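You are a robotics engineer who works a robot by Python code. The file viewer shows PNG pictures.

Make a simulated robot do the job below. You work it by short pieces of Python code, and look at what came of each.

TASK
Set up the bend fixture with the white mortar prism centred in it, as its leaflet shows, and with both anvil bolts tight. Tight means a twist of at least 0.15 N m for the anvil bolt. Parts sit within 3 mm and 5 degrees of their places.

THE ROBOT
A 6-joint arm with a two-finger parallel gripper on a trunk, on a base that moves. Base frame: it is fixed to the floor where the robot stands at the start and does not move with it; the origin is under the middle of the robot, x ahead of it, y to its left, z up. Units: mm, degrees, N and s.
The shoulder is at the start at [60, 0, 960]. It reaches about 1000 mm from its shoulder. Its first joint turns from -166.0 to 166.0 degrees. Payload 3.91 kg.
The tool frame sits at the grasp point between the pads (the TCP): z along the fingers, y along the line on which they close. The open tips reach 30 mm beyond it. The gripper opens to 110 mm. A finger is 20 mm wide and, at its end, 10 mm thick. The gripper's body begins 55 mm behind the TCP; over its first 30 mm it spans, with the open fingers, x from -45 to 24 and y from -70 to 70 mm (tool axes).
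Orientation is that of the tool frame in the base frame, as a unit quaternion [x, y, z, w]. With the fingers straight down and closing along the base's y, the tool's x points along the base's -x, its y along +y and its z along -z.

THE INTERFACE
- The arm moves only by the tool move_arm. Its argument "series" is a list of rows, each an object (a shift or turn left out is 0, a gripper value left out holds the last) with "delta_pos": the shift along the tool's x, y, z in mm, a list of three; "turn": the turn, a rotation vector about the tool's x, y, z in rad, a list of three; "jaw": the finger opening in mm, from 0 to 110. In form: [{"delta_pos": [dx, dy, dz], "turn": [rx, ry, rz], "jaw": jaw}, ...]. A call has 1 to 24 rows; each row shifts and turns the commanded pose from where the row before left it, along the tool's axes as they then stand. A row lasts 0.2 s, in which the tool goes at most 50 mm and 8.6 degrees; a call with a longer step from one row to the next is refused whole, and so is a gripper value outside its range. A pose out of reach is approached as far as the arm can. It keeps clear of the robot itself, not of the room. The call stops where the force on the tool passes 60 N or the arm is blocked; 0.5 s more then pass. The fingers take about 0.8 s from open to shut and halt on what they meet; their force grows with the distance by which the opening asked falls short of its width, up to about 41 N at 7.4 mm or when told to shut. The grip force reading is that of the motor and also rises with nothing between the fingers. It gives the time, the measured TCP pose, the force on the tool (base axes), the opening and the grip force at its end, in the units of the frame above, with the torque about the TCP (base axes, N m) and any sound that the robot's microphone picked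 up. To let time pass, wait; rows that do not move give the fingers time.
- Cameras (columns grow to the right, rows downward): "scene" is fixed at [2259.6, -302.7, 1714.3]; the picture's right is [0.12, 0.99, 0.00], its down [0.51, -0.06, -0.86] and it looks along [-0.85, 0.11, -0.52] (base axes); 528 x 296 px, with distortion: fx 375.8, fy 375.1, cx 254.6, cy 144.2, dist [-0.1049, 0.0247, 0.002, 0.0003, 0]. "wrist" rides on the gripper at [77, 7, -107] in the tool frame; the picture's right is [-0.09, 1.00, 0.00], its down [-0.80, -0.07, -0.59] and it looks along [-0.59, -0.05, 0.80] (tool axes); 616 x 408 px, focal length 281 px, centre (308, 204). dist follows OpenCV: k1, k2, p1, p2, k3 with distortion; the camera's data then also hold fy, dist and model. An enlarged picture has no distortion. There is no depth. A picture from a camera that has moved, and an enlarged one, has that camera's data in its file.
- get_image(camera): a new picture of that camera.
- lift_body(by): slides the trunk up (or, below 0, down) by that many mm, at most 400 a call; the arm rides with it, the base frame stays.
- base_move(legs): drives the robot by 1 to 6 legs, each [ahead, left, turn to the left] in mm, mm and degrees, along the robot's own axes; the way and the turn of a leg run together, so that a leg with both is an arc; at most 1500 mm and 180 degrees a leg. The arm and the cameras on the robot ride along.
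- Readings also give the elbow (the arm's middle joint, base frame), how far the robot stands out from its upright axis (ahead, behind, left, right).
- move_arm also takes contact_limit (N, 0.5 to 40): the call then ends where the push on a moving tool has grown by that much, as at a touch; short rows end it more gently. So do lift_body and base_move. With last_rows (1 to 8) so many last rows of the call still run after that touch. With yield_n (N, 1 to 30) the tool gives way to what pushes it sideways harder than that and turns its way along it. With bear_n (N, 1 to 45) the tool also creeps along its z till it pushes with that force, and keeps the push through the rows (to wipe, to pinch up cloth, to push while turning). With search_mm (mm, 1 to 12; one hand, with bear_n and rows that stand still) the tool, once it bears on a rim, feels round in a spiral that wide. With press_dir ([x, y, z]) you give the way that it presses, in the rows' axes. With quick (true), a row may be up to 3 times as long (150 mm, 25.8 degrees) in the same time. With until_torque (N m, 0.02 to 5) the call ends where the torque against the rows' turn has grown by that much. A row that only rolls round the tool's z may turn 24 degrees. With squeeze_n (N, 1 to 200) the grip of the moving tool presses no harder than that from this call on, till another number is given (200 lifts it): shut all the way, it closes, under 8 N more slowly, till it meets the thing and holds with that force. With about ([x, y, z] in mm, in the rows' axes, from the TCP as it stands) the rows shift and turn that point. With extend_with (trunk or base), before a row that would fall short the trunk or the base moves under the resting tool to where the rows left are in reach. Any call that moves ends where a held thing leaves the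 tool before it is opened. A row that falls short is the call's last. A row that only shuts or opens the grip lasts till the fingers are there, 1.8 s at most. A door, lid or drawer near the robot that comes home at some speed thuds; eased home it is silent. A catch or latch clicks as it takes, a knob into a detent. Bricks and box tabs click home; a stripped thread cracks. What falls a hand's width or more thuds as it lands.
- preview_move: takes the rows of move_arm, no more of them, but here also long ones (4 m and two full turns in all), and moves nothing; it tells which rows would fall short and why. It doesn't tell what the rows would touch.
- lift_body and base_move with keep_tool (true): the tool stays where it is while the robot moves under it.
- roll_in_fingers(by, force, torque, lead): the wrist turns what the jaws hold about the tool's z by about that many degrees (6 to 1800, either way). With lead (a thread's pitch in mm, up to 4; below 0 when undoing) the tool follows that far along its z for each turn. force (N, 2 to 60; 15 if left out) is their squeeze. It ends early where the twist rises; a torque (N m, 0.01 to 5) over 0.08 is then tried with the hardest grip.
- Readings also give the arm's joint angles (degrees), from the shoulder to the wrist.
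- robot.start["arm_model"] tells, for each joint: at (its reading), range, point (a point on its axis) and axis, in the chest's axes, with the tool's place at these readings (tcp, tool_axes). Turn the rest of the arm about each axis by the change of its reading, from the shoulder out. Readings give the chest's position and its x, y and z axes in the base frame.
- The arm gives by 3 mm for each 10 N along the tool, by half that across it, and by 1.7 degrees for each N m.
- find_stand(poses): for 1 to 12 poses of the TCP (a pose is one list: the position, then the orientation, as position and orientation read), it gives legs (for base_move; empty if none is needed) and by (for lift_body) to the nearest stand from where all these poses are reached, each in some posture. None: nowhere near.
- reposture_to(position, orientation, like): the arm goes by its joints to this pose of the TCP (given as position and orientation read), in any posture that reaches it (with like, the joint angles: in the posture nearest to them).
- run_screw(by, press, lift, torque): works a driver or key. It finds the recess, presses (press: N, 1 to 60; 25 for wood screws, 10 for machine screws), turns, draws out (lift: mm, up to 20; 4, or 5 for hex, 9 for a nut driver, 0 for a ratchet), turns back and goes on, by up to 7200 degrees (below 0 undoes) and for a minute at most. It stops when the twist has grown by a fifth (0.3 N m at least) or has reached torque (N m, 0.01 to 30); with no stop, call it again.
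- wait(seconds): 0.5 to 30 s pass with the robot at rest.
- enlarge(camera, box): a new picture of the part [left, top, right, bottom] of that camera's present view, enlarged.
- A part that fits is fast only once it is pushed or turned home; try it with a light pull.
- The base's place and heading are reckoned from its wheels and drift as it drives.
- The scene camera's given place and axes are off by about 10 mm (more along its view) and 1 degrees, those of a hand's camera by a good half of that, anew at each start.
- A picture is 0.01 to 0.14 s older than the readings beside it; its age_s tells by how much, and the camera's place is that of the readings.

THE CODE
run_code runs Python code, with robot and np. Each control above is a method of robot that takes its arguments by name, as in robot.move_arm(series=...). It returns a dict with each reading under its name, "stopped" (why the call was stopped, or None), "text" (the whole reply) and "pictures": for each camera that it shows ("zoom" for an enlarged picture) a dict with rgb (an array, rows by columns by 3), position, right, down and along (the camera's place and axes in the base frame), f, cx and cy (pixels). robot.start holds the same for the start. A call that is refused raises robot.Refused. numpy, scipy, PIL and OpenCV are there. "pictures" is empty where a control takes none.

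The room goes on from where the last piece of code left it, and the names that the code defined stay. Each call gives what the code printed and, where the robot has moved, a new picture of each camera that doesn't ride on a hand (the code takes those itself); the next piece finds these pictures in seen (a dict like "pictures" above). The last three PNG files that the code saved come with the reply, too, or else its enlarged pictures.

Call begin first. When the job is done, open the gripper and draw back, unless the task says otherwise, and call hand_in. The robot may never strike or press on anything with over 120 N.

Request:
begin()

```text
The code runs in /workdir/runs/start0.
time: 0.0
position: [462.8, 86.0, 1170.6]
orientation: [0.0, 1.0, 0.0, -0.001]
contact_force: [-0.2, -0.1, 0.4]
wrist_torque: [0.0, -0.01, -0.03]
finger_gap: 110.2
grasp_force: 0.0
joint angles: [-21.2, 12.3, 0.0, 72.1, 0.0, 95.7, 21.2]
elbow: [100.3, 13.3, 1391.5]
trunk travel left (down, up): [-375.0, 165.0]
robot x, y, heading: [0.3, -1.6, -0.2]
stands out: [509.0, 280.0, 280.0, 280.0]
chest position: [0.1, 0.1, 960.7]
chest axes: [[1.0, 0.0, -0.0005], [0.0, 1.0, -0.0003], [0.0005, 0.0003, 1.0]]
at 0 s; pictures: scene
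```

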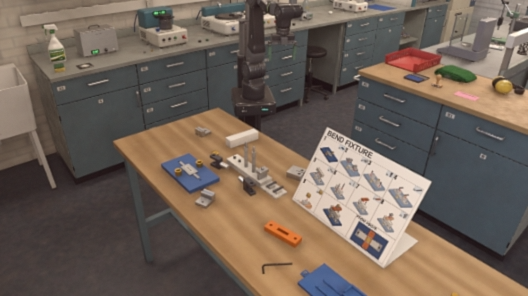

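```python
from PIL import Image
import json
def save(p,name):
    Image.fromarray(np.asarray(p['rgb']).astype('uint8')).save(name)
r=robot.enlarge(camera='scene',box=[285,120,435,270]); save(r['pictures']['zoom'],'a.png'); print(r['text'])
r=robot.enlarge(camera='scene',box=[150,115,320,225]); save(r['pictures']['zoom'],'b.png')
r=robot.get_image(camera='wrist'); save(r['pictures']['wrist'],'c.png'); print(r['text'])
print({k:v for k,v in robot.start.items() if k!='pictures'})
```

```text
1.91 times; it has an f, cx and cy of its own
taken
{'stopped': None, 'text': 'time: 0.0\nposition: [462.8, 86.0, 1170.6]\norientation: [0.0, 1.0, 0.0, -0.001]\ncontact_force: [-0.2, -0.1, 0.4]\nwrist_torque: [0.0, -0.01, -0.03]\nfinger_gap: 110.2\ngrasp_force: 0.0\njoint angles: [-21.2, 12.3, 0.0, 72.1, 0.0, 95.7, 21.2]\nelbow: [100.3, 13.3, 1391.5]\ntrunk travel left (down, up): [-375.0, 165.0]\nrobot x, y, heading: [0.3, -1.6, -0.2]\nstands out: [509.0, 280.0, 280.0, 280.0]\nchest position: [0.1, 0.1, 960.7]\nchest axes: [[1.0, 0.0, -0.0005], [0.0, 1.0, -0.0003], [0.0005, 0.0003, 1.0]]', 'time': 0.0, 'position': [462.8, 86.0, 1170.6], 'orientation': [0.0, 1.0, 0.0, -0.001], 'contact_force': [-0.2, -0.1, 0.4], 'wrist_torque': [0.0, -0.01, -0.03], 'finger_gap': 110.2, 'grasp_force': 0.0, 'joint angles': [-21.2, 12.3, 0.0, 72.1, 0.0, 95.7, 21.2], 'elbow': [100.3, 13.3, 1391.5], 'trunk travel left (down, up)': [-375.0, 165.0], 'robot x, y, heading': [0.3, -1.6, -0.2], 'stands out': [509.0, 280.0, 280.0, 280.0], 'chest position': [0.1, 0.1, 960.7], 'chest axes': [[1.0, 0.0, -0.0005], [0.0, 1.0, -0.0003], [0.0005, 0.0003, 1.0]], 'arm_model': {'at': [-21.17, 12.27, 0.0, 72.07, 0.0, 95.65, 21.17], 'range': [[-164.0, 164.0], [-84.0, 118.0], [0.0, 0.0], [2.0, 152.0], [-164.0, 164.0], [-115.0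, 115.0], [-172.0, 172.0]], 'point': [[59.6, -0.2, -179.9], [59.5, -0.3, 0.1], [85.0, 9.6, 126.2], [99.0, 15.0, 431.0], [210.5, 58.1, 392.6], [461.2, 85.4, 416.9], [461.2, 85.4, 346.9]], 'axis': [[0.0005, 0.0003, -1.0], [-0.3611, 0.9325, 0.0001], [0.0, 0.0, 0.0], [-0.3611, 0.9325, 0.0001], [0.928, 0.3593, 0.0991], [-0.3611, 0.9325, 0.0], [0.0005, 0.0002, -1.0]], 'slides': [False, False, False, False, False, False, False], 'tcp': [461.3, 85.4, 211.9], 'tool_axes': [[-1.0, 0.0, -0.0005], [0.0, 1.0, 0.0002], [0.0005, 0.0002, -1.0]]}}
at 0 s; pictures: a.png, b.png, c.png
```

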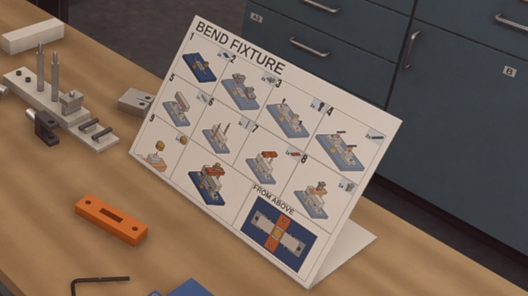

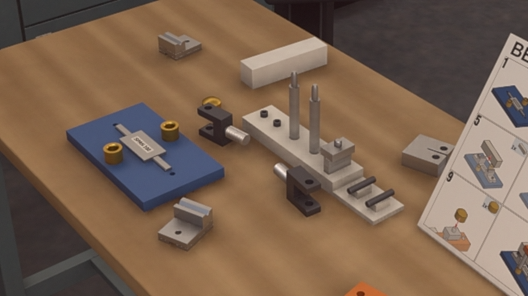

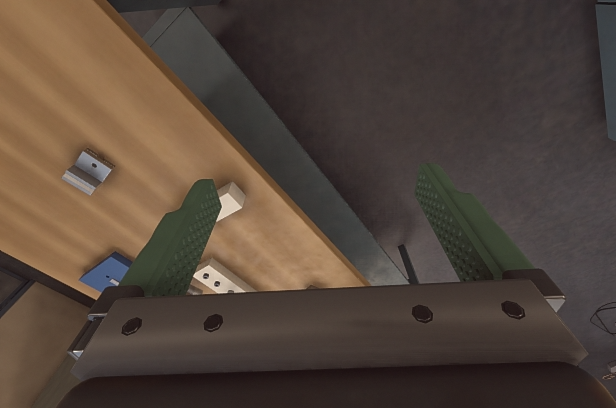

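```python
r=robot.enlarge(camera='scene',box=[305,125,393,175]); save(r['pictures']['zoom'],'a.png'); print(r['text'])
r=robot.enlarge(camera='scene',box=[350,155,438,205]); save(r['pictures']['zoom'],'b.png')
r=robot.enlarge(camera='scene',box=[288,160,376,210]); save(r['pictures']['zoom'],'c.png')
print({k:v for k,v in r['pictures']['zoom'].items() if k!='rgb'})
```

```text
5.83 times; it has an f, cx and cy of its own
{'position': array([2259.6, -302.7, 1714.3]), 'right': array([0.1232, 0.9924, 0.    ]), 'down': array([ 0.5125, -0.0636, -0.8563]), 'along': array([-0.8498,  0.1055, -0.5164]), 'f': 2186.4, 'cx': -191.4, 'cy': -92.2, 'age_s': 0.064}
at 0 s; pictures: a.png, b.png, c.png
```

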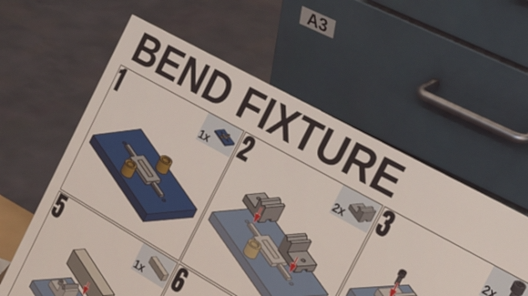

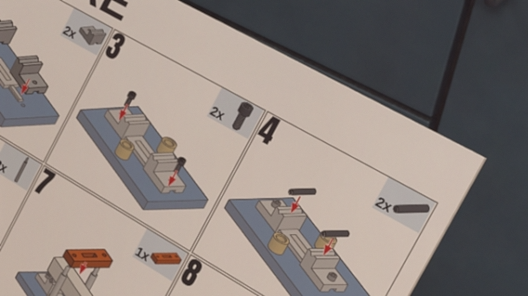

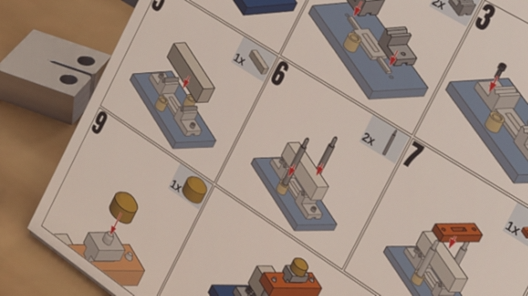

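```python
r=robot.enlarge(camera='scene',box=[288,185,376,235]); save(r['pictures']['zoom'],'a.png'); print(r['text'])
r=robot.enlarge(camera='scene',box=[335,190,423,240]); save(r['pictures']['zoom'],'b.png')
r=robot.enlarge(camera='scene',box=[330,215,418,265]); save(r['pictures']['zoom'],'c.png')
```

```text
5.77 times; it has an f, cx and cy of its own
at 0 s; pictures: a.png, b.png, c.png
```

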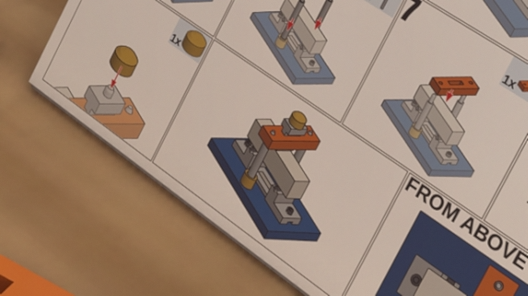

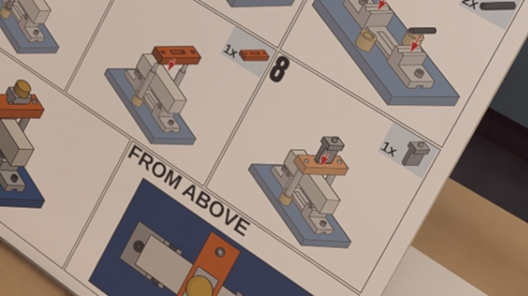

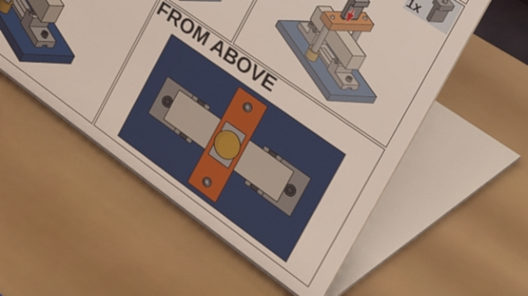

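```python
r=robot.enlarge(camera='scene',box=[155,150,243,210]); save(r['pictures']['zoom'],'a.png'); print(r['text'])
r=robot.enlarge(camera='scene',box=[215,140,303,205]); save(r['pictures']['zoom'],'b.png')
r=robot.enlarge(camera='scene',box=[240,210,380,296]); save(r['pictures']['zoom'],'c.png')
```

```text
4.88 times; it has an f, cx and cy of its own
at 0 s; pictures: a.png, b.png, c.png
```

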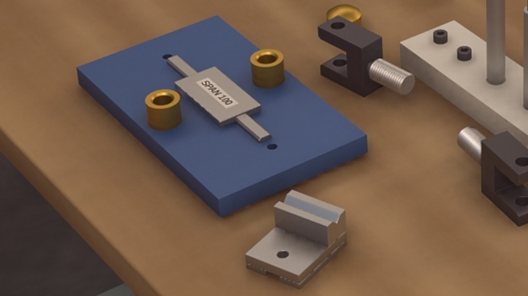

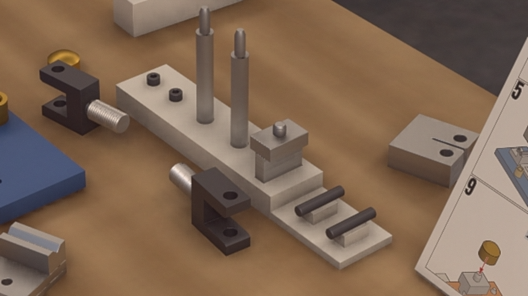

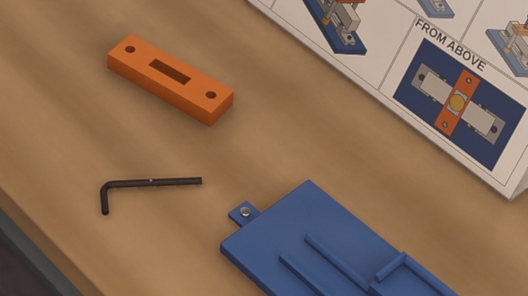

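```python
import cv2
from scipy.spatial.transform import Rotation as Rot
np.set_printoptions(precision=2,suppress=True,linewidth=150)
def ray(p,u,v):
    if 'dist' in p and p.get('dist') is not None and np.any(p['dist']):
        K=np.array([[p['f'],0,p['cx']],[0,p.get('fy',p['f']),p['cy']],[0,0,1]])
        x,y=cv2.undistortPoints(np.array([[[u,v]]],float),K,np.array(p['dist'],float))[0,0]
    else:
        x=(u-p['cx'])/p['f']; y=(v-p['cy'])/p['f']
    d=np.array(p['along'])+x*np.array(p['right'])+y*np.array(p['down'])
    return np.array(p['position'],float),d/np.linalg.norm(d)
def onz(p,u,v,z):
    o,d=ray(p,u,v); return o+d*(z-o[2])/d[2]
def tri(*obs):
    A=np.zeros((3,3));b=np.zeros(3);rs=[]
    for p,u,v in obs:
        o,d=ray(p,u,v);M=np.eye(3)-np.outer(d,d);A+=M;b+=M@o;rs.append((o,M))
    X=np.linalg.solve(A,b)
    return X,[round(float(np.linalg.norm(M@(X-o))),2) for o,M in rs]
def proj(p,X):
    d=np.array(X,float)-p['position'];z=d@p['along']
    return np.array([p['cx']+p['f']*(d@p['right'])/z,p['cy']+p['f']*(d@p['down'])/z])
S=robot.get_image(camera='scene')['pictures']['scene']
W=robot.get_image(camera='wrist')['pictures']['wrist']
print({k:v for k,v in S.items() if k!='rgb'});print({k:v for k,v in W.items() if k!='rgb'})
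Z=robot.enlarge(camera='scene',box=[175,115,263,165])['pictures']['zoom'];save(Z,'a.png')
Z2=robot.enlarge(camera='wrist',box=[40,130,270,300])['pictures']['zoom'];save(Z2,'b.png')
Image.fromarray(S['rgb']).resize((1584,888),Image.LANCZOS).save('c.png')
```

```text
{'position': array([2259.6, -302.7, 1714.3]), 'right': array([0.12, 0.99, 0.  ]), 'down': array([ 0.51, -0.06, -0.86]), 'along': array([-0.85,  0.11, -0.52]), 'f': 375.8, 'cx': 254.6, 'cy': 144.2, 'fy': 375.1, 'dist': array([-0.1 ,  0.02,  0.  ,  0.  ,  0.  ]), 'model': 'radial', 'age_s': 0.064}
{'position': array([ 385.9,   93.7, 1277.9]), 'right': array([ 0.09,  1.  , -0.  ]), 'down': array([ 0.8 , -0.07,  0.59]), 'along': array([ 0.59, -0.05, -0.8 ]), 'f': 280.7, 'cx': 308.0, 'cy': 204.0, 'age_s': 0.044}
at 0 s; pictures: a.png, b.png, c.png
```

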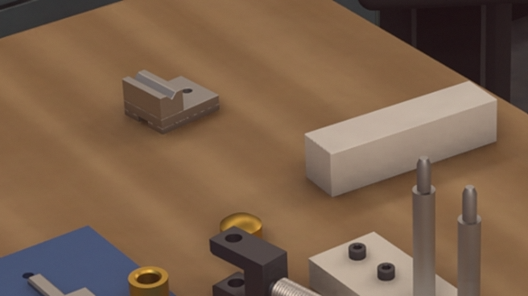

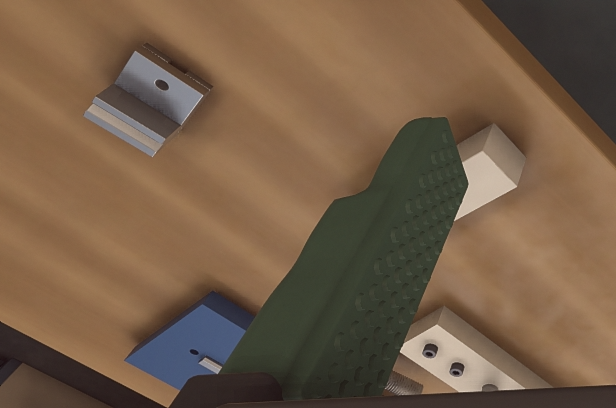

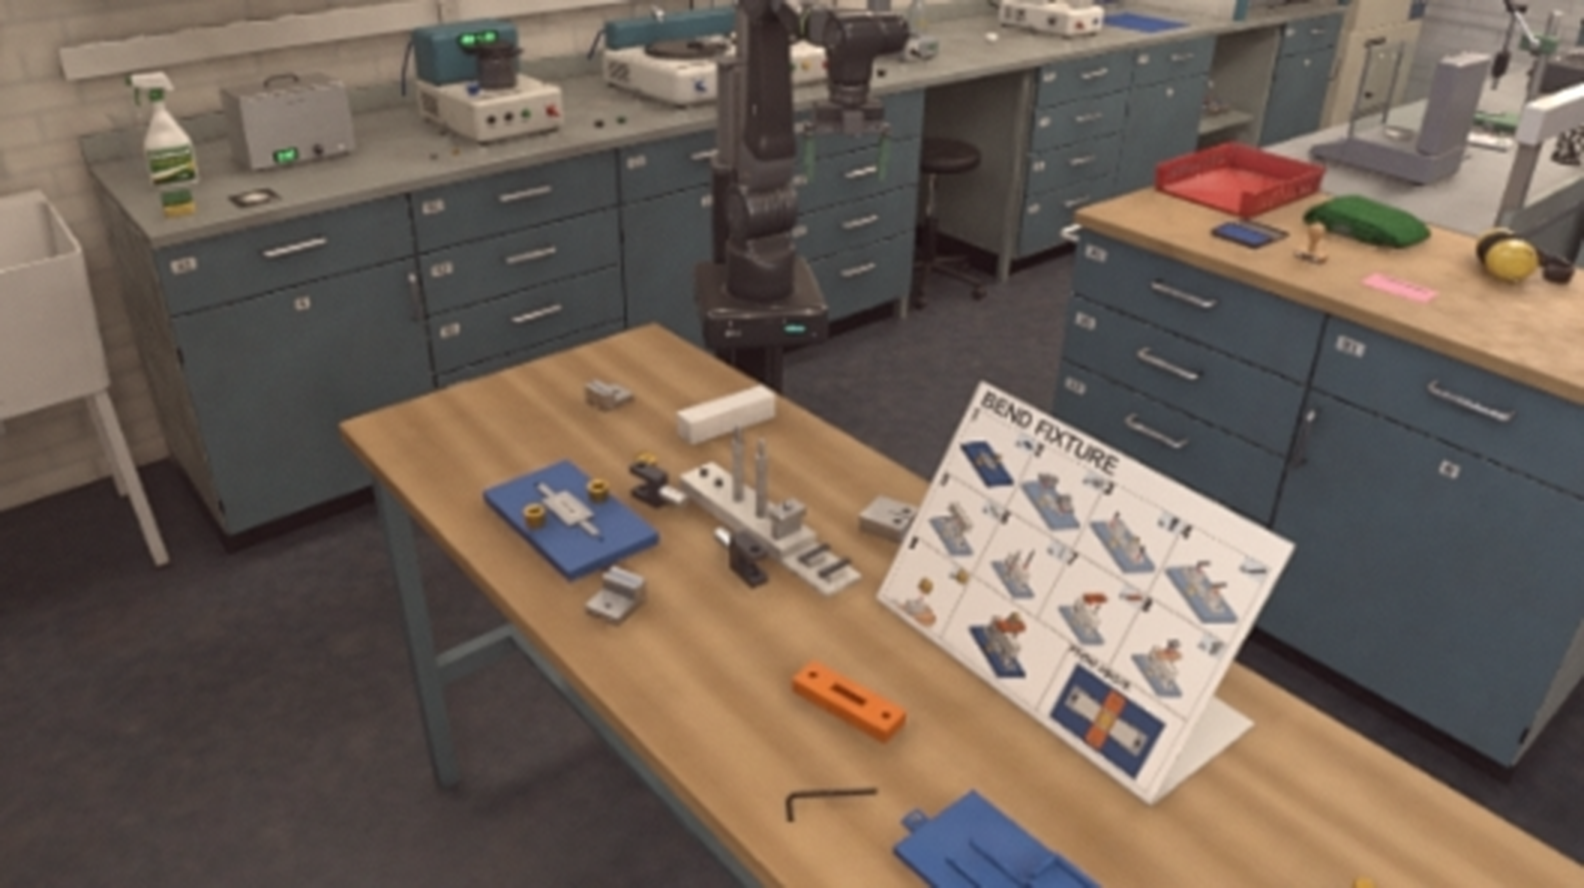

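```python
print(tri((Z,187,91),(Z2,162,85)))
print(tri((Z,357,247),(Z2,430,351)))
print(tri((Z,387,267),(Z2,457,370)))
print(tri((Z,29,275),(Z2,193,352)))
for zt in (850,):
  for n,(u,v) in dict(c1=(341,425),c2=(655,322),e1=(760,885),e2=(1584,870),plate=(570,520),anv1=(607,400),anv2=(615,605),prism=(727,425),rack=(760,530),orange=(850,710),key=(830,795),leafL=(878,598),leafR=(1150,803),leafB=(1253,722),blue=(980,850),ct=(890,525)).items():
    print(n,onz(S,u/3,v/3,zt))
```

```text
(array([ 606.7 , -339.4 ,  806.44]), [4.11, 4.11])
(array([ 910.03, -213.1 ,  833.8 ]), [8.97, 8.97])
(array([ 940.42, -193.56,  835.06]), [9.16, 9.16])
(array([ 900.21, -457.08,  825.01]), [2.06, 2.06])
c1 [ 734.56 -763.26  850.  ]
c2 [ 434.5  -271.18  850.  ]
e1 [1619.41 -226.71  850.  ]
e2 [1721.62  541.62  850.  ]
plate [1027.59 -407.44  850.  ]
anv1 [ 708.82 -357.22  850.  ]
anv2 [1209.45 -350.4   850.  ]
prism [ 808.5  -178.24  850.  ]
rack [1080.18 -161.25  850.  ]
orange [1413.47 -105.74  850.  ]
key [1524.49 -146.48  850.  ]
leafL [1234.9   -37.82  850.  ]
leafR [1577.65  161.18  850.  ]
leafB [1490.49  315.21  850.  ]
blue [1607.84  -19.44  850.  ]
ct [1090.31    8.87  850.  ]
at 0 s; pictures: none, as the robot has not moved
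```

```python
for zt in (797,):
  for n,(u,v) in dict(c1=(341,425),c2=(655,322),e1=(760,885),e2=(1584,870),plate=(570,530),anv1=(607,400),anv2=(615,605),prism=(727,425),rack=(760,530),orange=(850,710),key=(830,795),leafL=(878,598),leafR=(1150,803),leafB=(1253,722),blue=(980,850),ct=(890,525),leg=(445,785)).items():
    print(n,onz(S,u/3,v/3,zt))
print('floor: leg',onz(S,445/3,785/3,0),'cab',onz(S,1505/3,770/3,0),onz(S,1262/3,635/3,0), 'bench',onz(S,230/3,545/3,0),onz(S,905/3,320/3,0))
print('right bench',onz(S,1077/3,212/3,900),onz(S,1584/3,395/3,900))
print('table edge wrist',onz(W,100,0,797),onz(W,365,285,797), onz(W,0,250,797), onz(W,90,297,797))
```

```text
c1 [ 641.04 -791.5   797.  ]
c2 [ 322.58 -269.24  797.  ]
e1 [1580.15 -222.05  797.  ]
e2 [1688.63  593.4   797.  ]
plate [ 976.06 -413.34  797.  ]
anv1 [ 613.73 -360.56  797.  ]
anv2 [1145.05 -353.32  797.  ]
prism [ 719.52 -170.6   797.  ]
rack [1007.86 -152.58  797.  ]
orange [1361.59  -93.66  797.  ]
key [1479.41 -136.9   797.  ]
leafL [1172.07  -21.58  797.  ]
leafR [1535.83  189.63  797.  ]
leafB [1443.33  353.1   797.  ]
blue [1567.88   -2.07  797.  ]
ct [1018.61   27.98  797.  ]
leg [1420.04 -535.68  797.  ]
floor: leg [ 690.58 -738.11   -0.  ] cab [ 943.6  1382.81    0.  ] [ 477.86 1077.85    0.  ] bench [ -175.41 -1389.24     0.  ] [-1268.43   639.45     0.  ]
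right bench [102.43 632.03 900.  ] [ 960.56 1157.81  900.  ]
table edge wrist [ 364.34 -194.55  797.  ] [1025.73  191.06  797.  ] [ 812.83 -696.13  797.  ] [1011.76 -581.45  797.  ]
at 0 s; pictures: none, as the robot has not moved
```

```python
C2=np.array([322.6,-269.2]); ang=np.radians(31.8); U=np.array([np.cos(ang),np.sin(ang)]); D=np.array([np.sin(ang),-np.cos(ang)])
def ud(P): 
    q=np.array(P[:2])-C2; return np.array([q@U,q@D])
def xy(u,d): return C2+u*U+d*D
for n,(u,v,z) in dict(c1=(341,425,797),e1=(760,885,797),e2=(1584,870,797),leg=(445,785,0),sinkleg=(160,565,0),sinkleg2=(125,495,0),bench0=(230,545,0),bench1=(450,470,0),bench2=(905,320,0),stool=(980,300,0),stool2=(915,310,0),cab=(1262,635,0),cab2=(1505,770,0),floorL=(0,600,0),floorBL=(0,887,0),floorB=(700,887,0)).items():
    print(n,ud(onz(S,u/3,v/3,z)))
print(ud([0,0]))
im=Image.fromarray(S['rgb']).resize((1584,888),Image.LANCZOS)
a=np.array(im)
def projS(X):
    d=np.array(X,float)-S['position'];c=np.array([d@S['right'],d@S['down'],d@S['along']])
    K=np.array([[S['f'],0,S['cx']],[0,S['fy'],S['cy']],[0,0,1]])
    return cv2.projectPoints(c[None],np.zeros(3),np.zeros(3),K,np.array(S['dist'],float))[0][0,0]
for (u,d) in [(-132,-400),(-470,-300),(-470,300),(-470,700),(-300,1000),(100,1000),(480,1000)]:
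    c=xy(u,d)
    pts=np.array([projS([c[0]+280*np.cos(t),c[1]+280*np.sin(t),0])*3 for t in np.linspace(0,2*np.pi,40)]).astype(np.int32)
    cv2.polylines(a,[pts],True,(255,255,0),1)
Image.fromarray(a).save('c.png')
```

```text
c1 [ -4.59 611.7 ]
e1 [1093.63  622.6 ]
e2 [1615.53  -13.27]
leg [ 65.65 592.43]
sinkleg [-1040.6    861.06]
sinkleg2 [-1442.19   859.25]
bench0 [-1013.46   689.48]
bench1 [-980.51   79.83]
bench2 [ -873.38 -1610.66]
stool [ -823.18 -1951.21]
stool2 [ -910.69 -1699.08]
cab [  841.79 -1063.03]
cab2 [ 1398.32 -1076.79]
floorL [-1146.89  1226.96]
floorBL [-210.06 1365.16]
floorB [565.33 338.01]
[-132.32 -398.79]
at 0 s; pictures: c.png
```

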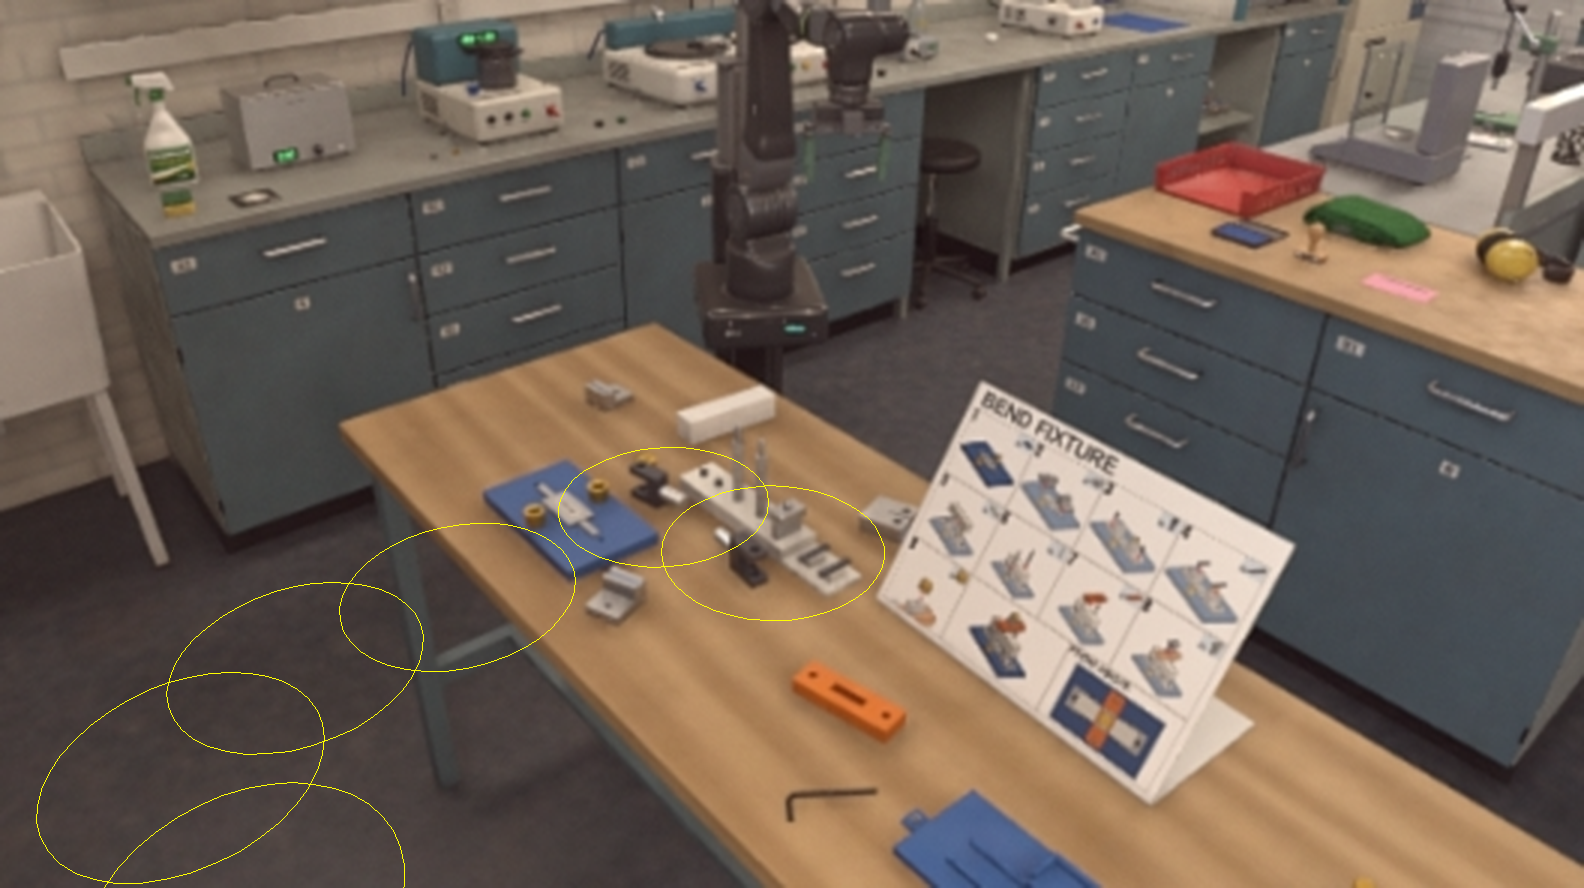

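```python
def base_to(u,d,hd=None,st=None):
    x,y,h=st['robot x, y, heading']
    t=xy(u,d)-[x,y];c,s=np.cos(np.radians(h)),np.sin(np.radians(h))
    legs=[[float(c*t[0]+s*t[1]),float(-s*t[0]+c*t[1]),0]]
    if hd is not None: legs.append([0,0,float((hd-h+180)%360-180)])
    return legs
legs=base_to(-460,-450,31.8,robot.start);print(legs)
st=robot.base_move(legs=legs);print(st['text'])
W=robot.get_image(camera='wrist')['pictures']['wrist'];save(W,'a.png')
```

```text
[[-305.33365838007853, -128.61455101498072, 0], [0, 0, 32.0]]
time: 3.8
position: [39.7, 182.0, 1170.5]
orientation: [-0.267, 0.964, -0.001, 0.0]
contact_force: [-0.6, 1.1, 0.3]
wrist_torque: [0.0, -0.01, 0.01]
finger_gap: 110.2
grasp_force: 0.1
joint angles: [-21.2, 12.3, 0.0, 72.1, 0.0, 95.7, 21.2]
elbow: [-236.6, -66.0, 1394.0]
trunk travel left (down, up): [-375.0, 165.0]
robot x, y, heading: [-311.8, -129.5, 31.1]
stands out: [509.0, 280.0, 280.0, 280.0]
chest position: [-311.9, -128.9, 959.5]
chest axes: [[0.8571, 0.5152, -0.0005], [-0.5152, 0.8571, -0.0003], [0.0003, 0.0005, 1.0]]
at 4 s; pictures: scene, a.png
```

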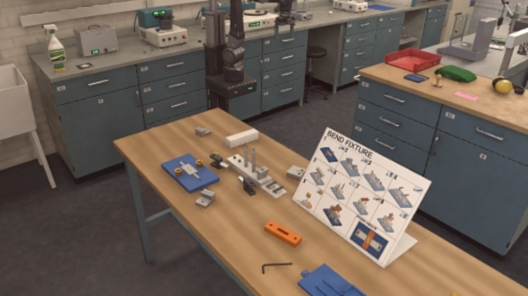

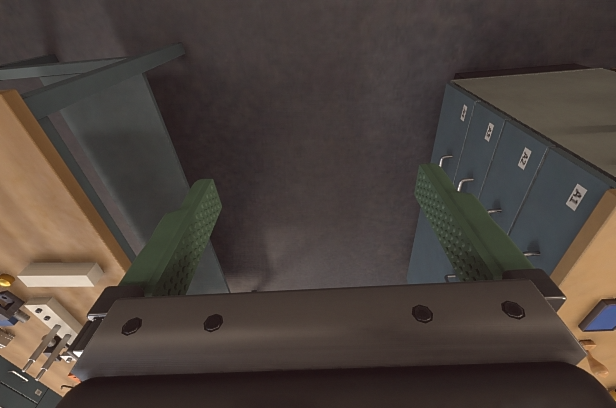

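```python
legs=base_to(-460,1020,None,st);print(legs)
st=robot.base_move(legs=legs);print(st['text'])
W=robot.get_image(camera='wrist')['pictures']['wrist'];save(W,'a.png')
```

```text
[[23.551803235922534, -1472.8529529895382, 0]]
time: 11.3
position: [812.1, -1100.6, 1170.4]
orientation: [-0.268, 0.963, -0.001, -0.001]
contact_force: [-0.1, -0.5, -0.2]
wrist_torque: [0.0, 0.04, -0.01]
finger_gap: 110.2
grasp_force: 0.1
joint angles: [-21.2, 12.3, 0.0, 72.1, 0.0, 95.7, 21.2]
elbow: [537.9, -1348.3, 1390.5]
trunk travel left (down, up): [-375.0, 165.0]
robot x, y, heading: [462.0, -1414.8, 31.2]
stands out: [509.0, 280.0, 280.0, 280.0]
chest position: [461.4, -1412.3, 960.8]
chest axes: [[0.8565, 0.5162, -0.0005], [-0.5162, 0.8565, -0.0004], [0.0002, 0.0006, 1.0]]
at 11 s; pictures: scene, a.png
```

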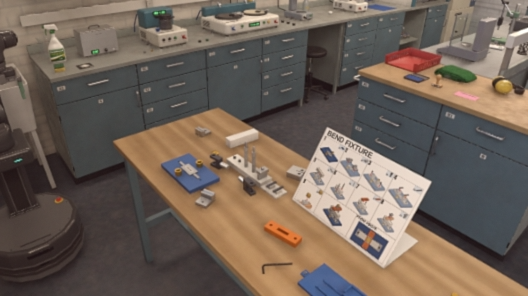

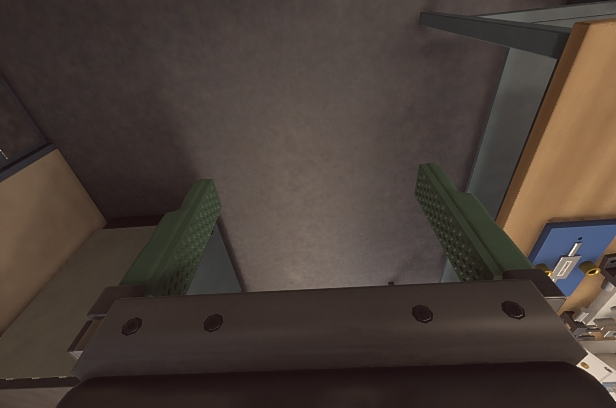

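```python
for n,(u,v,z) in dict(f1=(215,215,0),f2=(245,290,0),f3=(105,225,0),t1=(52,146,800),t1b=(52,146,900),leg=(420,15,0),tc=(577,23,797),te=(497,250,797),plate=(567,266,815)).items():
    print(n,ud(onz(W,u,v,z)))
print(ud(st['robot x, y, heading']))
Z=robot.enlarge(camera='wrist',box=[0,0,308,408])['pictures']['zoom'];save(Z,'a.png')
```

```text
f1 [ 867.1  1604.27]
f2 [1576.34 1594.81]
f3 [ 876.35 2285.15]
t1 [  73.34 1450.  ]
t1b [  37.17 1347.05]
leg [ -0.04 545.28]
tc [-29.52 576.62]
te [438.18 553.5 ]
plate [492.37 382.04]
[-485.21 1047.09]
at 11 s; pictures: a.png
```

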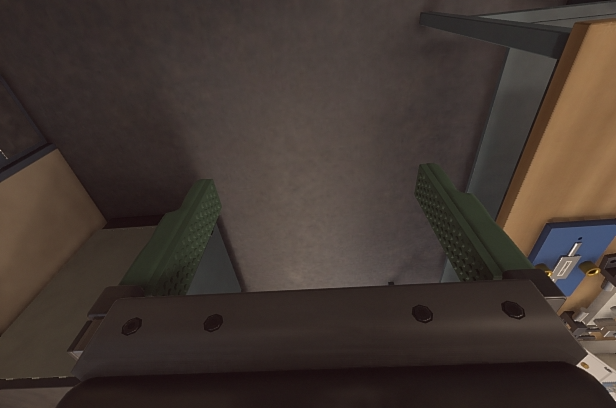

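```python
legs=base_to(490,960,123.5,st);print(legs)
st=robot.base_move(legs=legs);print(st['text'])
W=robot.get_image(camera='wrist')['pictures']['wrist'];save(W,'a.png')
```

```text
[[974.2400098121802, 97.30207317255935, 0], [0, 0, 92.30000000000001]]
time: 20.0
position: [893.8, -496.4, 1171.4]
orientation: [0.877, -0.481, 0.0, -0.001]
contact_force: [-0.5, 0.8, -1.2]
wrist_torque: [0.02, -0.01, 0.0]
finger_gap: 110.2
grasp_force: 0.0
joint angles: [-21.2, 12.3, 0.0, 72.1, 0.0, 95.7, 21.2]
elbow: [1151.2, -765.5, 1391.5]
trunk travel left (down, up): [-375.0, 165.0]
robot x, y, heading: [1212.2, -839.3, 122.4]
stands out: [509.0, 280.0, 280.0, 280.0]
chest position: [1216.0, -838.4, 961.3]
chest axes: [[-0.5377, 0.8431, -0.0005], [-0.8431, -0.5377, -0.0004], [-0.0006, 0.0002, 1.0]]
at 20 s; pictures: scene, a.png
```

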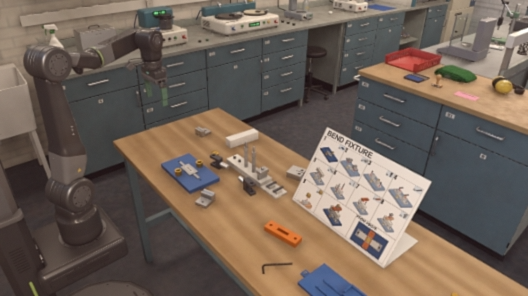

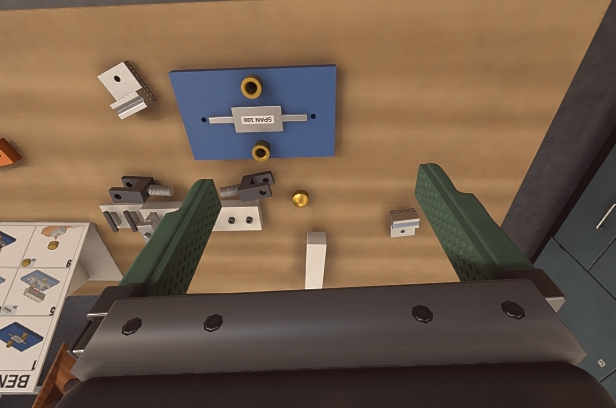

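```python
print(st['robot x, y, heading'])
x0,y0,h0=st['robot x, y, heading'];h0r=np.radians(h0)
def loc(P):
    q=np.array(P[:2])-[x0,y0];return np.array([q@[np.cos(h0r),np.sin(h0r)],q@[-np.sin(h0r),np.cos(h0r)]])
for n,(u,v,z) in dict(edge1=(0,12,797),edge2=(200,1,797),side1=(616,3,797),side2=(505,250,797),plate=(258,119,820),h1=(204,120,815),h2=(314,116,815),anv2=(125,90,810),anv1=(404,222,810),cap=(301,198,805),prism=(316,240,830),bolt1=(249,220,830),bolt2=(231,220,830),roller=(110,220,820),orange=(5,152,810),leaf=(90,224,797)).items():
    P=onz(W,u,v,z);print(n,P,loc(P))
Z=robot.enlarge(camera='wrist',box=[80,40,350,220])['pictures']['zoom'];save(Z,'a.png')
```

```text
[1212.2, -839.3, 122.4]
edge1 [1308.84 -347.95  797.  ] [ 363.07 -344.87]
edge2 [1061.49 -491.33  797.  ] [374.56 -59.21]
side1 [ 548.34 -756.74  797.  ] [425.42 516.28]
side2 [ 280.41 -348.54  797.  ] [913.64 523.77]
plate [ 929.   -382.29  820.  ] [537.62  -5.77]
h1 [1008.61 -336.75  815.  ] [533.4  -97.38]
h2 [ 848.35 -428.13  815.  ] [542.13  86.9 ]
anv2 [1133.98 -324.1   810.  ] [ 476.91 -210.01]
anv1 [ 563.96 -312.47  810.  ] [792.16 265.04]
cap [ 789.44 -262.63  805.  ] [713.42  47.95]
prism [ 717.22 -193.32  830.  ] [810.64  71.8 ]
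bolt1 [ 867.2  -179.04  830.  ] [742.33 -62.49]
bolt2 [ 900.21 -161.79  830.  ] [739.22 -99.61]
roller [1126.46  -34.09  820.  ] [ 725.8  -359.06]
orange [1314.97 -107.67  810.  ] [ 562.67 -478.79]
leaf [1175.1    26.11  797.  ] [ 750.57 -432.38]
at 20 s; pictures: a.png
```

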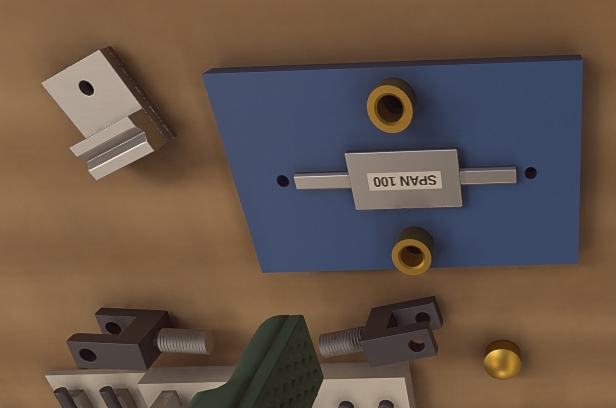

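```python
st=robot.base_move(legs=[[55,-30,-2]]);print(st['text'])
def cur(s=None):
    s=s or st
    return np.array(s['position'],float),Rot.from_quat(s['orientation'])
def rows_to(p0,R0,p1,R1,jaw=None,step=45,astep=8.0,nmin=1):
    p1=np.array(p1,float)
    rv=(R0.inv()*R1).as_rotvec()
    n=max(nmin,int(np.ceil(np.linalg.norm(p1-p0)/step)),int(np.ceil(np.degrees(np.linalg.norm(rv))/astep)))
    rows=[];R=R0
    for i in range(n):
        row={'delta_pos':[float(x) for x in R.inv().apply((p1-p0)/n)],'turn':[float(x) for x in rv/n]}
        if jaw is not None: row['jaw']=float(jaw)
        rows.append(row);R=R*Rot.from_rotvec(rv/n)
    return rows
def brief(s=None):
    s=s or st
    print('t',s['time'],'pos',s['position'],'q',s['orientation'],'F',s['contact_force'],'T',s['wrist_torque'],'gap',s['finger_gap'],'gf',s['grasp_force'],'J',s['joint angles'],'stop',s['stopped'])
x0,y0,h0=st['robot x, y, heading'];h0r=np.radians(h0)
print(robot.move_arm(series=[{}])['text'])
print(robot.wait(seconds=0.5)['text'])
```

```text
time: 21.3
position: [902.9, -421.9, 1171.4]
orientation: [0.869, -0.495, 0.001, 0.001]
contact_force: [0.8, -0.1, 0.1]
wrist_torque: [0.0, 0.02, 0.0]
finger_gap: 110.2
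grasp_force: 0.1
joint angles: [-21.2, 12.3, 0.0, 72.1, 0.0, 95.7, 21.2]
elbow: [1152.1, -699.4, 1389.0]
trunk travel left (down, up): [-375.0, 165.0]
robot x, y, heading: [1213.1, -781.2, 120.4]
stands out: [510.0, 280.0, 280.0, 280.0]
chest position: [1212.5, -778.0, 960.6]
chest axes: [[-0.5093, 0.8606, -0.0007], [-0.8606, -0.5093, -0.0003], [-0.0006, 0.0005, 1.0]]
time: 21.9
position: [903.0, -422.0, 1171.7]
orientation: [0.869, -0.495, 0.001, 0.001]
contact_force: [-0.3, -0.1, 0.0]
mean force: [-0.01, 0.12, -0.03]
wrist_torque: [0.02, -0.02, -0.03]
finger_gap: 110.2
grasp_force: 0.1
joint angles: [-21.2, 12.3, 0.0, 72.1, 0.0, 95.7, 21.2]
elbow: [1152.1, -699.4, 1389.0]
joints allow a turn about the tool's z of: [150.0, -190.0]
trunk travel left (down, up): [-375.0, 165.0]
robot x, y, heading: [1213.0, -781.0, 120.4]
stands out: [509.0, 280.0, 280.0, 280.0]
chest position: [1212.5, -777.9, 960.6]
chest axes: [[-0.5093, 0.8606, -0.0005], [-0.8606, -0.5093, -0.0003], [-0.0005, 0.0003, 1.0]]
time: 22.4
position: [903.0, -421.9, 1171.7]
orientation: [0.869, -0.495, 0.001, 0.001]
contact_force: [0.2, -0.3, 0.1]
mean force: [-0.17, -0.19, -0.15]
wrist_torque: [0.01, -0.01, 0.01]
finger_gap: 110.2
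grasp_force: 0.1
joint angles: [-21.2, 12.2, 0.0, 72.1, 0.0, 95.7, 21.2]
elbow: [1152.1, -699.4, 1389.0]
trunk travel left (down, up): [-375.0, 165.0]
robot x, y, heading: [1213.0, -781.0, 120.4]
stands out: [509.0, 280.0, 280.0, 280.0]
chest position: [1212.5, -777.9, 960.6]
chest axes: [[-0.5093, 0.8606, -0.0005], [-0.8606, -0.5093, -0.0003], [-0.0005, 0.0003, 1.0]]
at 22 s; pictures: scene
```

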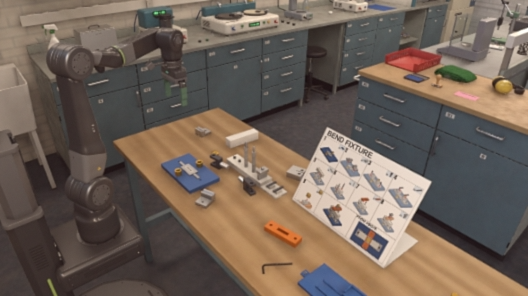

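```python
x0,y0,h0=1213.0,-781.0,120.4
RL=Rot.from_euler('z',h0,degrees=True); OL=np.array([x0,y0,0.])
def toL(P): return RL.inv().apply(np.array(P,float)-OL)
def frL(P): return RL.apply(np.array(P,float))+OL
R0=Rot.from_quat([0,1,0,0])
def down(yaw=0,tilt=0,roll=0):
    return Rot.from_euler('z',yaw,degrees=True)*Rot.from_euler('y',tilt,degrees=True)*Rot.from_euler('x',roll,degrees=True)*R0
def cur(s=None):
    s=s or st
    return toL(s['position']),RL.inv()*Rot.from_quat(s['orientation'])
def ypr(R):
    return (R*R0.inv()).as_euler('ZYX',degrees=True)
def brief(s=None):
    s=s or st;p,R=cur(s)
    F=RL.inv().apply(s.get('mean force',s['contact_force']));T=RL.inv().apply(s['wrist_torque'])
    print('t',s['time'],'p',p,'ypr',ypr(R),'F',F,'T',T,'gap',s['finger_gap'],'gf',s['grasp_force'],'J',s['joint angles'],'stop',s['stopped'], s.get('sound',''))
def mv(rows,**kw):
    global st
    for i in range(0,len(rows),24):
        st=robot.move_arm(series=rows[i:i+24],**kw)
        if st['stopped']: print('STOPPED:',st['stopped']);break
    return st
def goto(p,R=None,jaw=None,step=45,astep=8,nmin=1,q=False,**kw):
    p0,Rc=cur()
    if R is None: R=Rc
    mv(rows_to(p0,Rc,p,R,jaw,step,astep,nmin),**kw)
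    if not q: brief()
    return st
def picL(p):
    q=dict(p);q['position']=toL(p['position'])
    for k in ('right','down','along'): q[k]=RL.inv().apply(p[k])
    q['tcp'],q['Rt']=cur()
    return q
def shot(name=None,box=None):
    if box is None: p=robot.get_image(camera='wrist')['pictures']['wrist']
    else: p=robot.enlarge(camera='wrist',box=[int(round(b)) for b in box])['pictures']['zoom']
    p=picL(p)
    if name: save(p,name)
    return p
st=robot.wait(seconds=0.5);brief()
V=[]
goto([430,20,1010],down(0));V.append(shot('a.png'))
goto([520,20,1020],down(0,20));V.append(shot('b.png'))
goto([640,-120,1060],down(0,20));V.append(shot('c.png'))
```

```text
t 22.9 p [ 466.6    85.66 1171.7 ] ypr [0.27 0.16 0.04] F [0.18 0.08 0.14] T [ 0.01 -0.03  0.02] gap 110.2 gf 0.0 J [-21.2, 12.3, 0.0, 72.1, 0.0, 95.7, 21.2] stop None 
t 24.2 p [ 429.45   21.55 1010.7 ] ypr [0.27 0.16 0.04] F [-0.88  0.28  0.8 ] T [-0.    0.01  0.01] gap 110.2 gf 0.0 J [-13.5, 12.2, 0.0, 98.7, 0.1, 69.2, 13.5] stop None 
t 25.3 p [ 521.53   18.42 1018.6 ] ypr [-0.3  20.07 -0.26] F [-0.29  0.29  0.6 ] T [-0.02  0.    0.02] gap 110.2 gf 0.0 J [-9.0, 32.0, 0.0, 72.0, 3.1, 95.7, 9.3] stop None 
t 27.3 p [ 637.69 -119.53 1060.1 ] ypr [-0.1  19.5   0.22] F [ 0.32  0.16 -0.7 ] T [ 0.01 -0.03 -0.01] gap 110.2 gf 0.0 J [5.0, 47.8, 0.0, 39.6, -1.4, 112.1, -4.9] stop None
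at 27 s; pictures: scene, a.png, b.png, c.png
```

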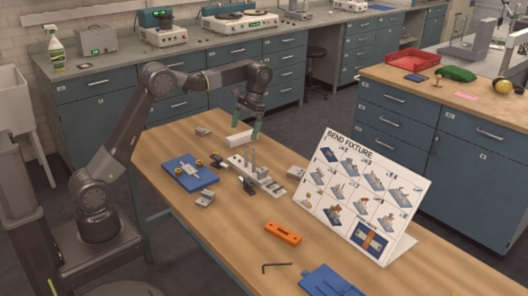

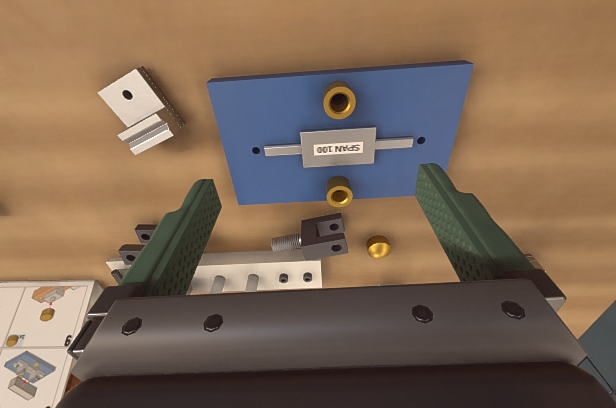

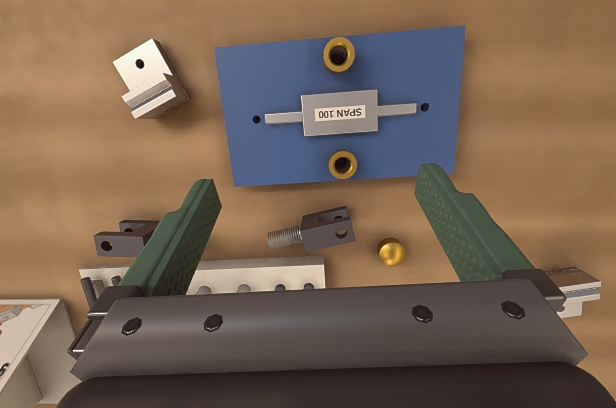

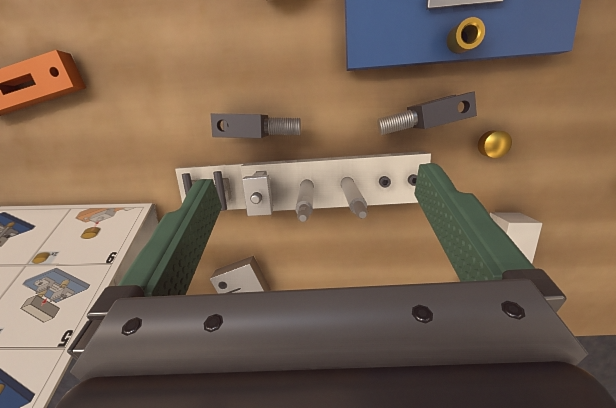

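```python
hA,e=tri((V[0],255.5,150.5),(V[1],256,119.5));print(hA,e)
hB,e=tri((V[0],421,140.5),(V[1],424.5,107));print(hB,e)
hC,e=tri((V[0],127,95),(V[1],139.5,63.5));print(hC,e)
def zoom_at(X,half=34,name=None,base=None):
    b=base or shot()
    u,v=proj(b,X)
    w=half*1.5
    l=min(max(u-w,0),616-2*w);t=min(max(v-half,0),408-2*half)
    return shot(name,[l,t,l+2*w,t+2*half])
goto([470,20,960],down(0,10))
b=shot('a.png');zoom_at(hA,name='b.png',base=b);z=zoom_at(hB,name='c.png',base=b)
print({k:v for k,v in z.items() if k!='rgb'})
```

```text
[478.1  -38.49 844.96] [1.05, 1.05]
[481.24 132.87 845.3 ] [0.17, 0.17]
[ 413.47 -150.95  838.45] [1.54, 1.54]
t 29.0 p [464.34  15.8  963.7 ] ypr [-0.27 10.23  0.07] F [0.36 0.02 0.2 ] T [0.04 0.   0.02] gap 110.2 gf 0.1 J [-10.6, 24.3, 0.0, 92.0, 2.0, 73.6, 10.2] stop None 
{'position': array([ 406.41,   21.61, 1081.9 ]), 'right': array([ 0.09,  1.  , -0.02]), 'down': array([ 0.89, -0.07,  0.44]), 'along': array([ 0.44, -0.06, -0.9 ]), 'f': 1684.1, 'cx': -550.0, 'cy': 528.0, 'age_s': 0.048, 'tcp': array([464.34,  15.8 , 963.7 ]), 'Rt': Rotation.from_matrix(array([[-0.98,  0.  , -0.18],
                            [ 0.  ,  1.  ,  0.  ],
                            [ 0.18,  0.  , -0.98]]))}
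at 29 s; pictures: scene, a.png, b.png, c.png
```

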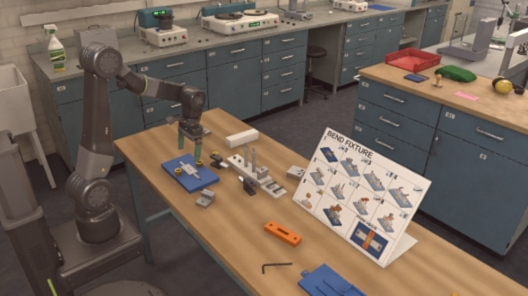

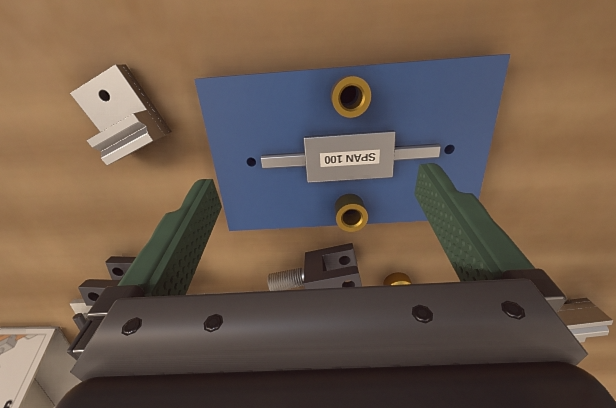

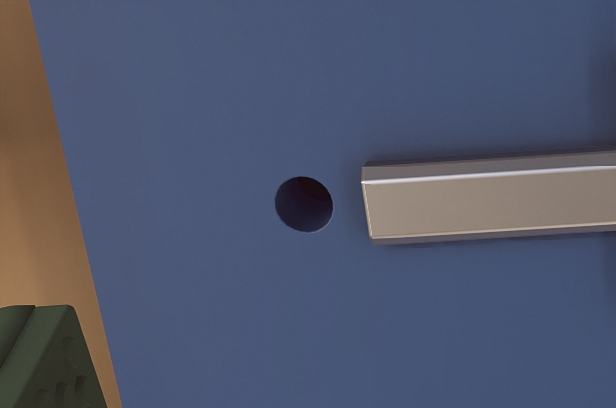

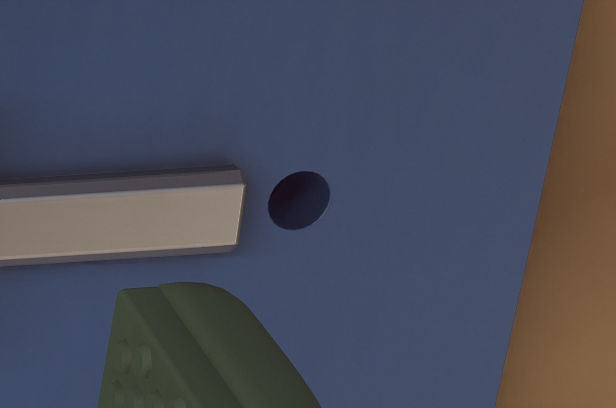

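```python
st=robot.wait(seconds=1);brief()
mv([{}]);brief()
goto([470,20,970],down(0,10))
st=robot.wait(seconds=1);brief()
goto([470,20,970],down(0,10))
goto([470,20,970],down(0,10))
goto([470,20,970],down(0,10))
print(st['text'])
```

```text
t 30.0 p [464.82  15.64 963.6 ] ypr [-0.1  10.29  0.18] F [-0.06 -0.06 -0.11] T [ 0.02 -0.01  0.01] gap 110.2 gf 0.0 J [-10.5, 24.4, 0.0, 91.9, 2.1, 73.8, 10.1] stop None 
t 30.2 p [464.82  15.64 963.6 ] ypr [-0.1  10.29  0.18] F [-0.15 -0.38  0.22] T [ 0.02 -0.   -0.07] gap 110.2 gf 0.1 J [-10.5, 24.4, 0.0, 91.9, 2.1, 73.8, 10.1] stop None 
t 31.5 p [470.73  20.17 969.7 ] ypr [ 0.22 10.17 -0.25] F [-0.36 -0.02  0.3 ] T [ 0.02 -0.   -0.03] gap 110.2 gf 0.2 J [-11.2, 24.6, 0.0, 90.5, 1.7, 74.6, 10.5] stop None 
t 32.5 p [470.78  20.26 969.6 ] ypr [ 0.22 10.17 -0.25] F [ 0.03  0.03 -0.12] T [-0.03  0.02 -0.01] gap 110.2 gf 0.1 J [-11.2, 24.7, 0.0, 90.5, 1.7, 74.6, 10.5] stop None 
t 33.1 p [471.89  22.15 969.4 ] ypr [-0.11  9.72  0.11] F [ 0.29 -0.29  0.3 ] T [0.02 0.01 0.01] gap 110.2 gf 0.0 J [-11.1, 24.5, 0.0, 90.6, 2.1, 74.4, 10.8] stop None 
t 33.8 p [471.47  19.85 968.8 ] ypr [-0.14 10.16 -0.28] F [-0.24 -0.21 -1.  ] T [-0.01 -0.02  0.02] gap 110.2 gf 0.1 J [-11.0, 24.6, 0.0, 90.6, 1.7, 74.7, 10.8] stop None 
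t 34.2 p [468.6   18.52 969.1 ] ypr [0.3  9.82 0.09] F [ 0.65 -0.27  0.2 ] T [-0.02  0.    0.  ] gap 110.2 gf 0.1 J [-10.9, 24.3, 0.0, 90.8, 2.0, 74.5, 10.0] stop None 
time: 34.2
position: [959.9, -386.2, 969.1]
orientation: [0.866, -0.493, 0.074, 0.043]
contact_force: [-0.1, 0.7, 0.2]
wrist_torque: [0.01, -0.02, 0.0]
finger_gap: 110.2
grasp_force: 0.1
joint angles: [-10.9, 24.3, 0.0, 90.8, 2.0, 74.5, 10.0]
elbow: [1095.0, -626.0, 1372.4]
joints allow a turn about the tool's z of: [160.0, -180.0]
trunk travel left (down, up): [-375.0, 165.0]
robot x, y, heading: [1213.0, -781.0, 120.4]
stands out: [549.0, 280.0, 280.0, 280.0]
chest position: [1213.5, -775.5, 961.0]
chest axes: [[-0.5093, 0.8606, -0.0008], [-0.8606, -0.5093, -0.0002], [-0.0005, 0.0006, 1.0]]
at 34 s; pictures: scene
```

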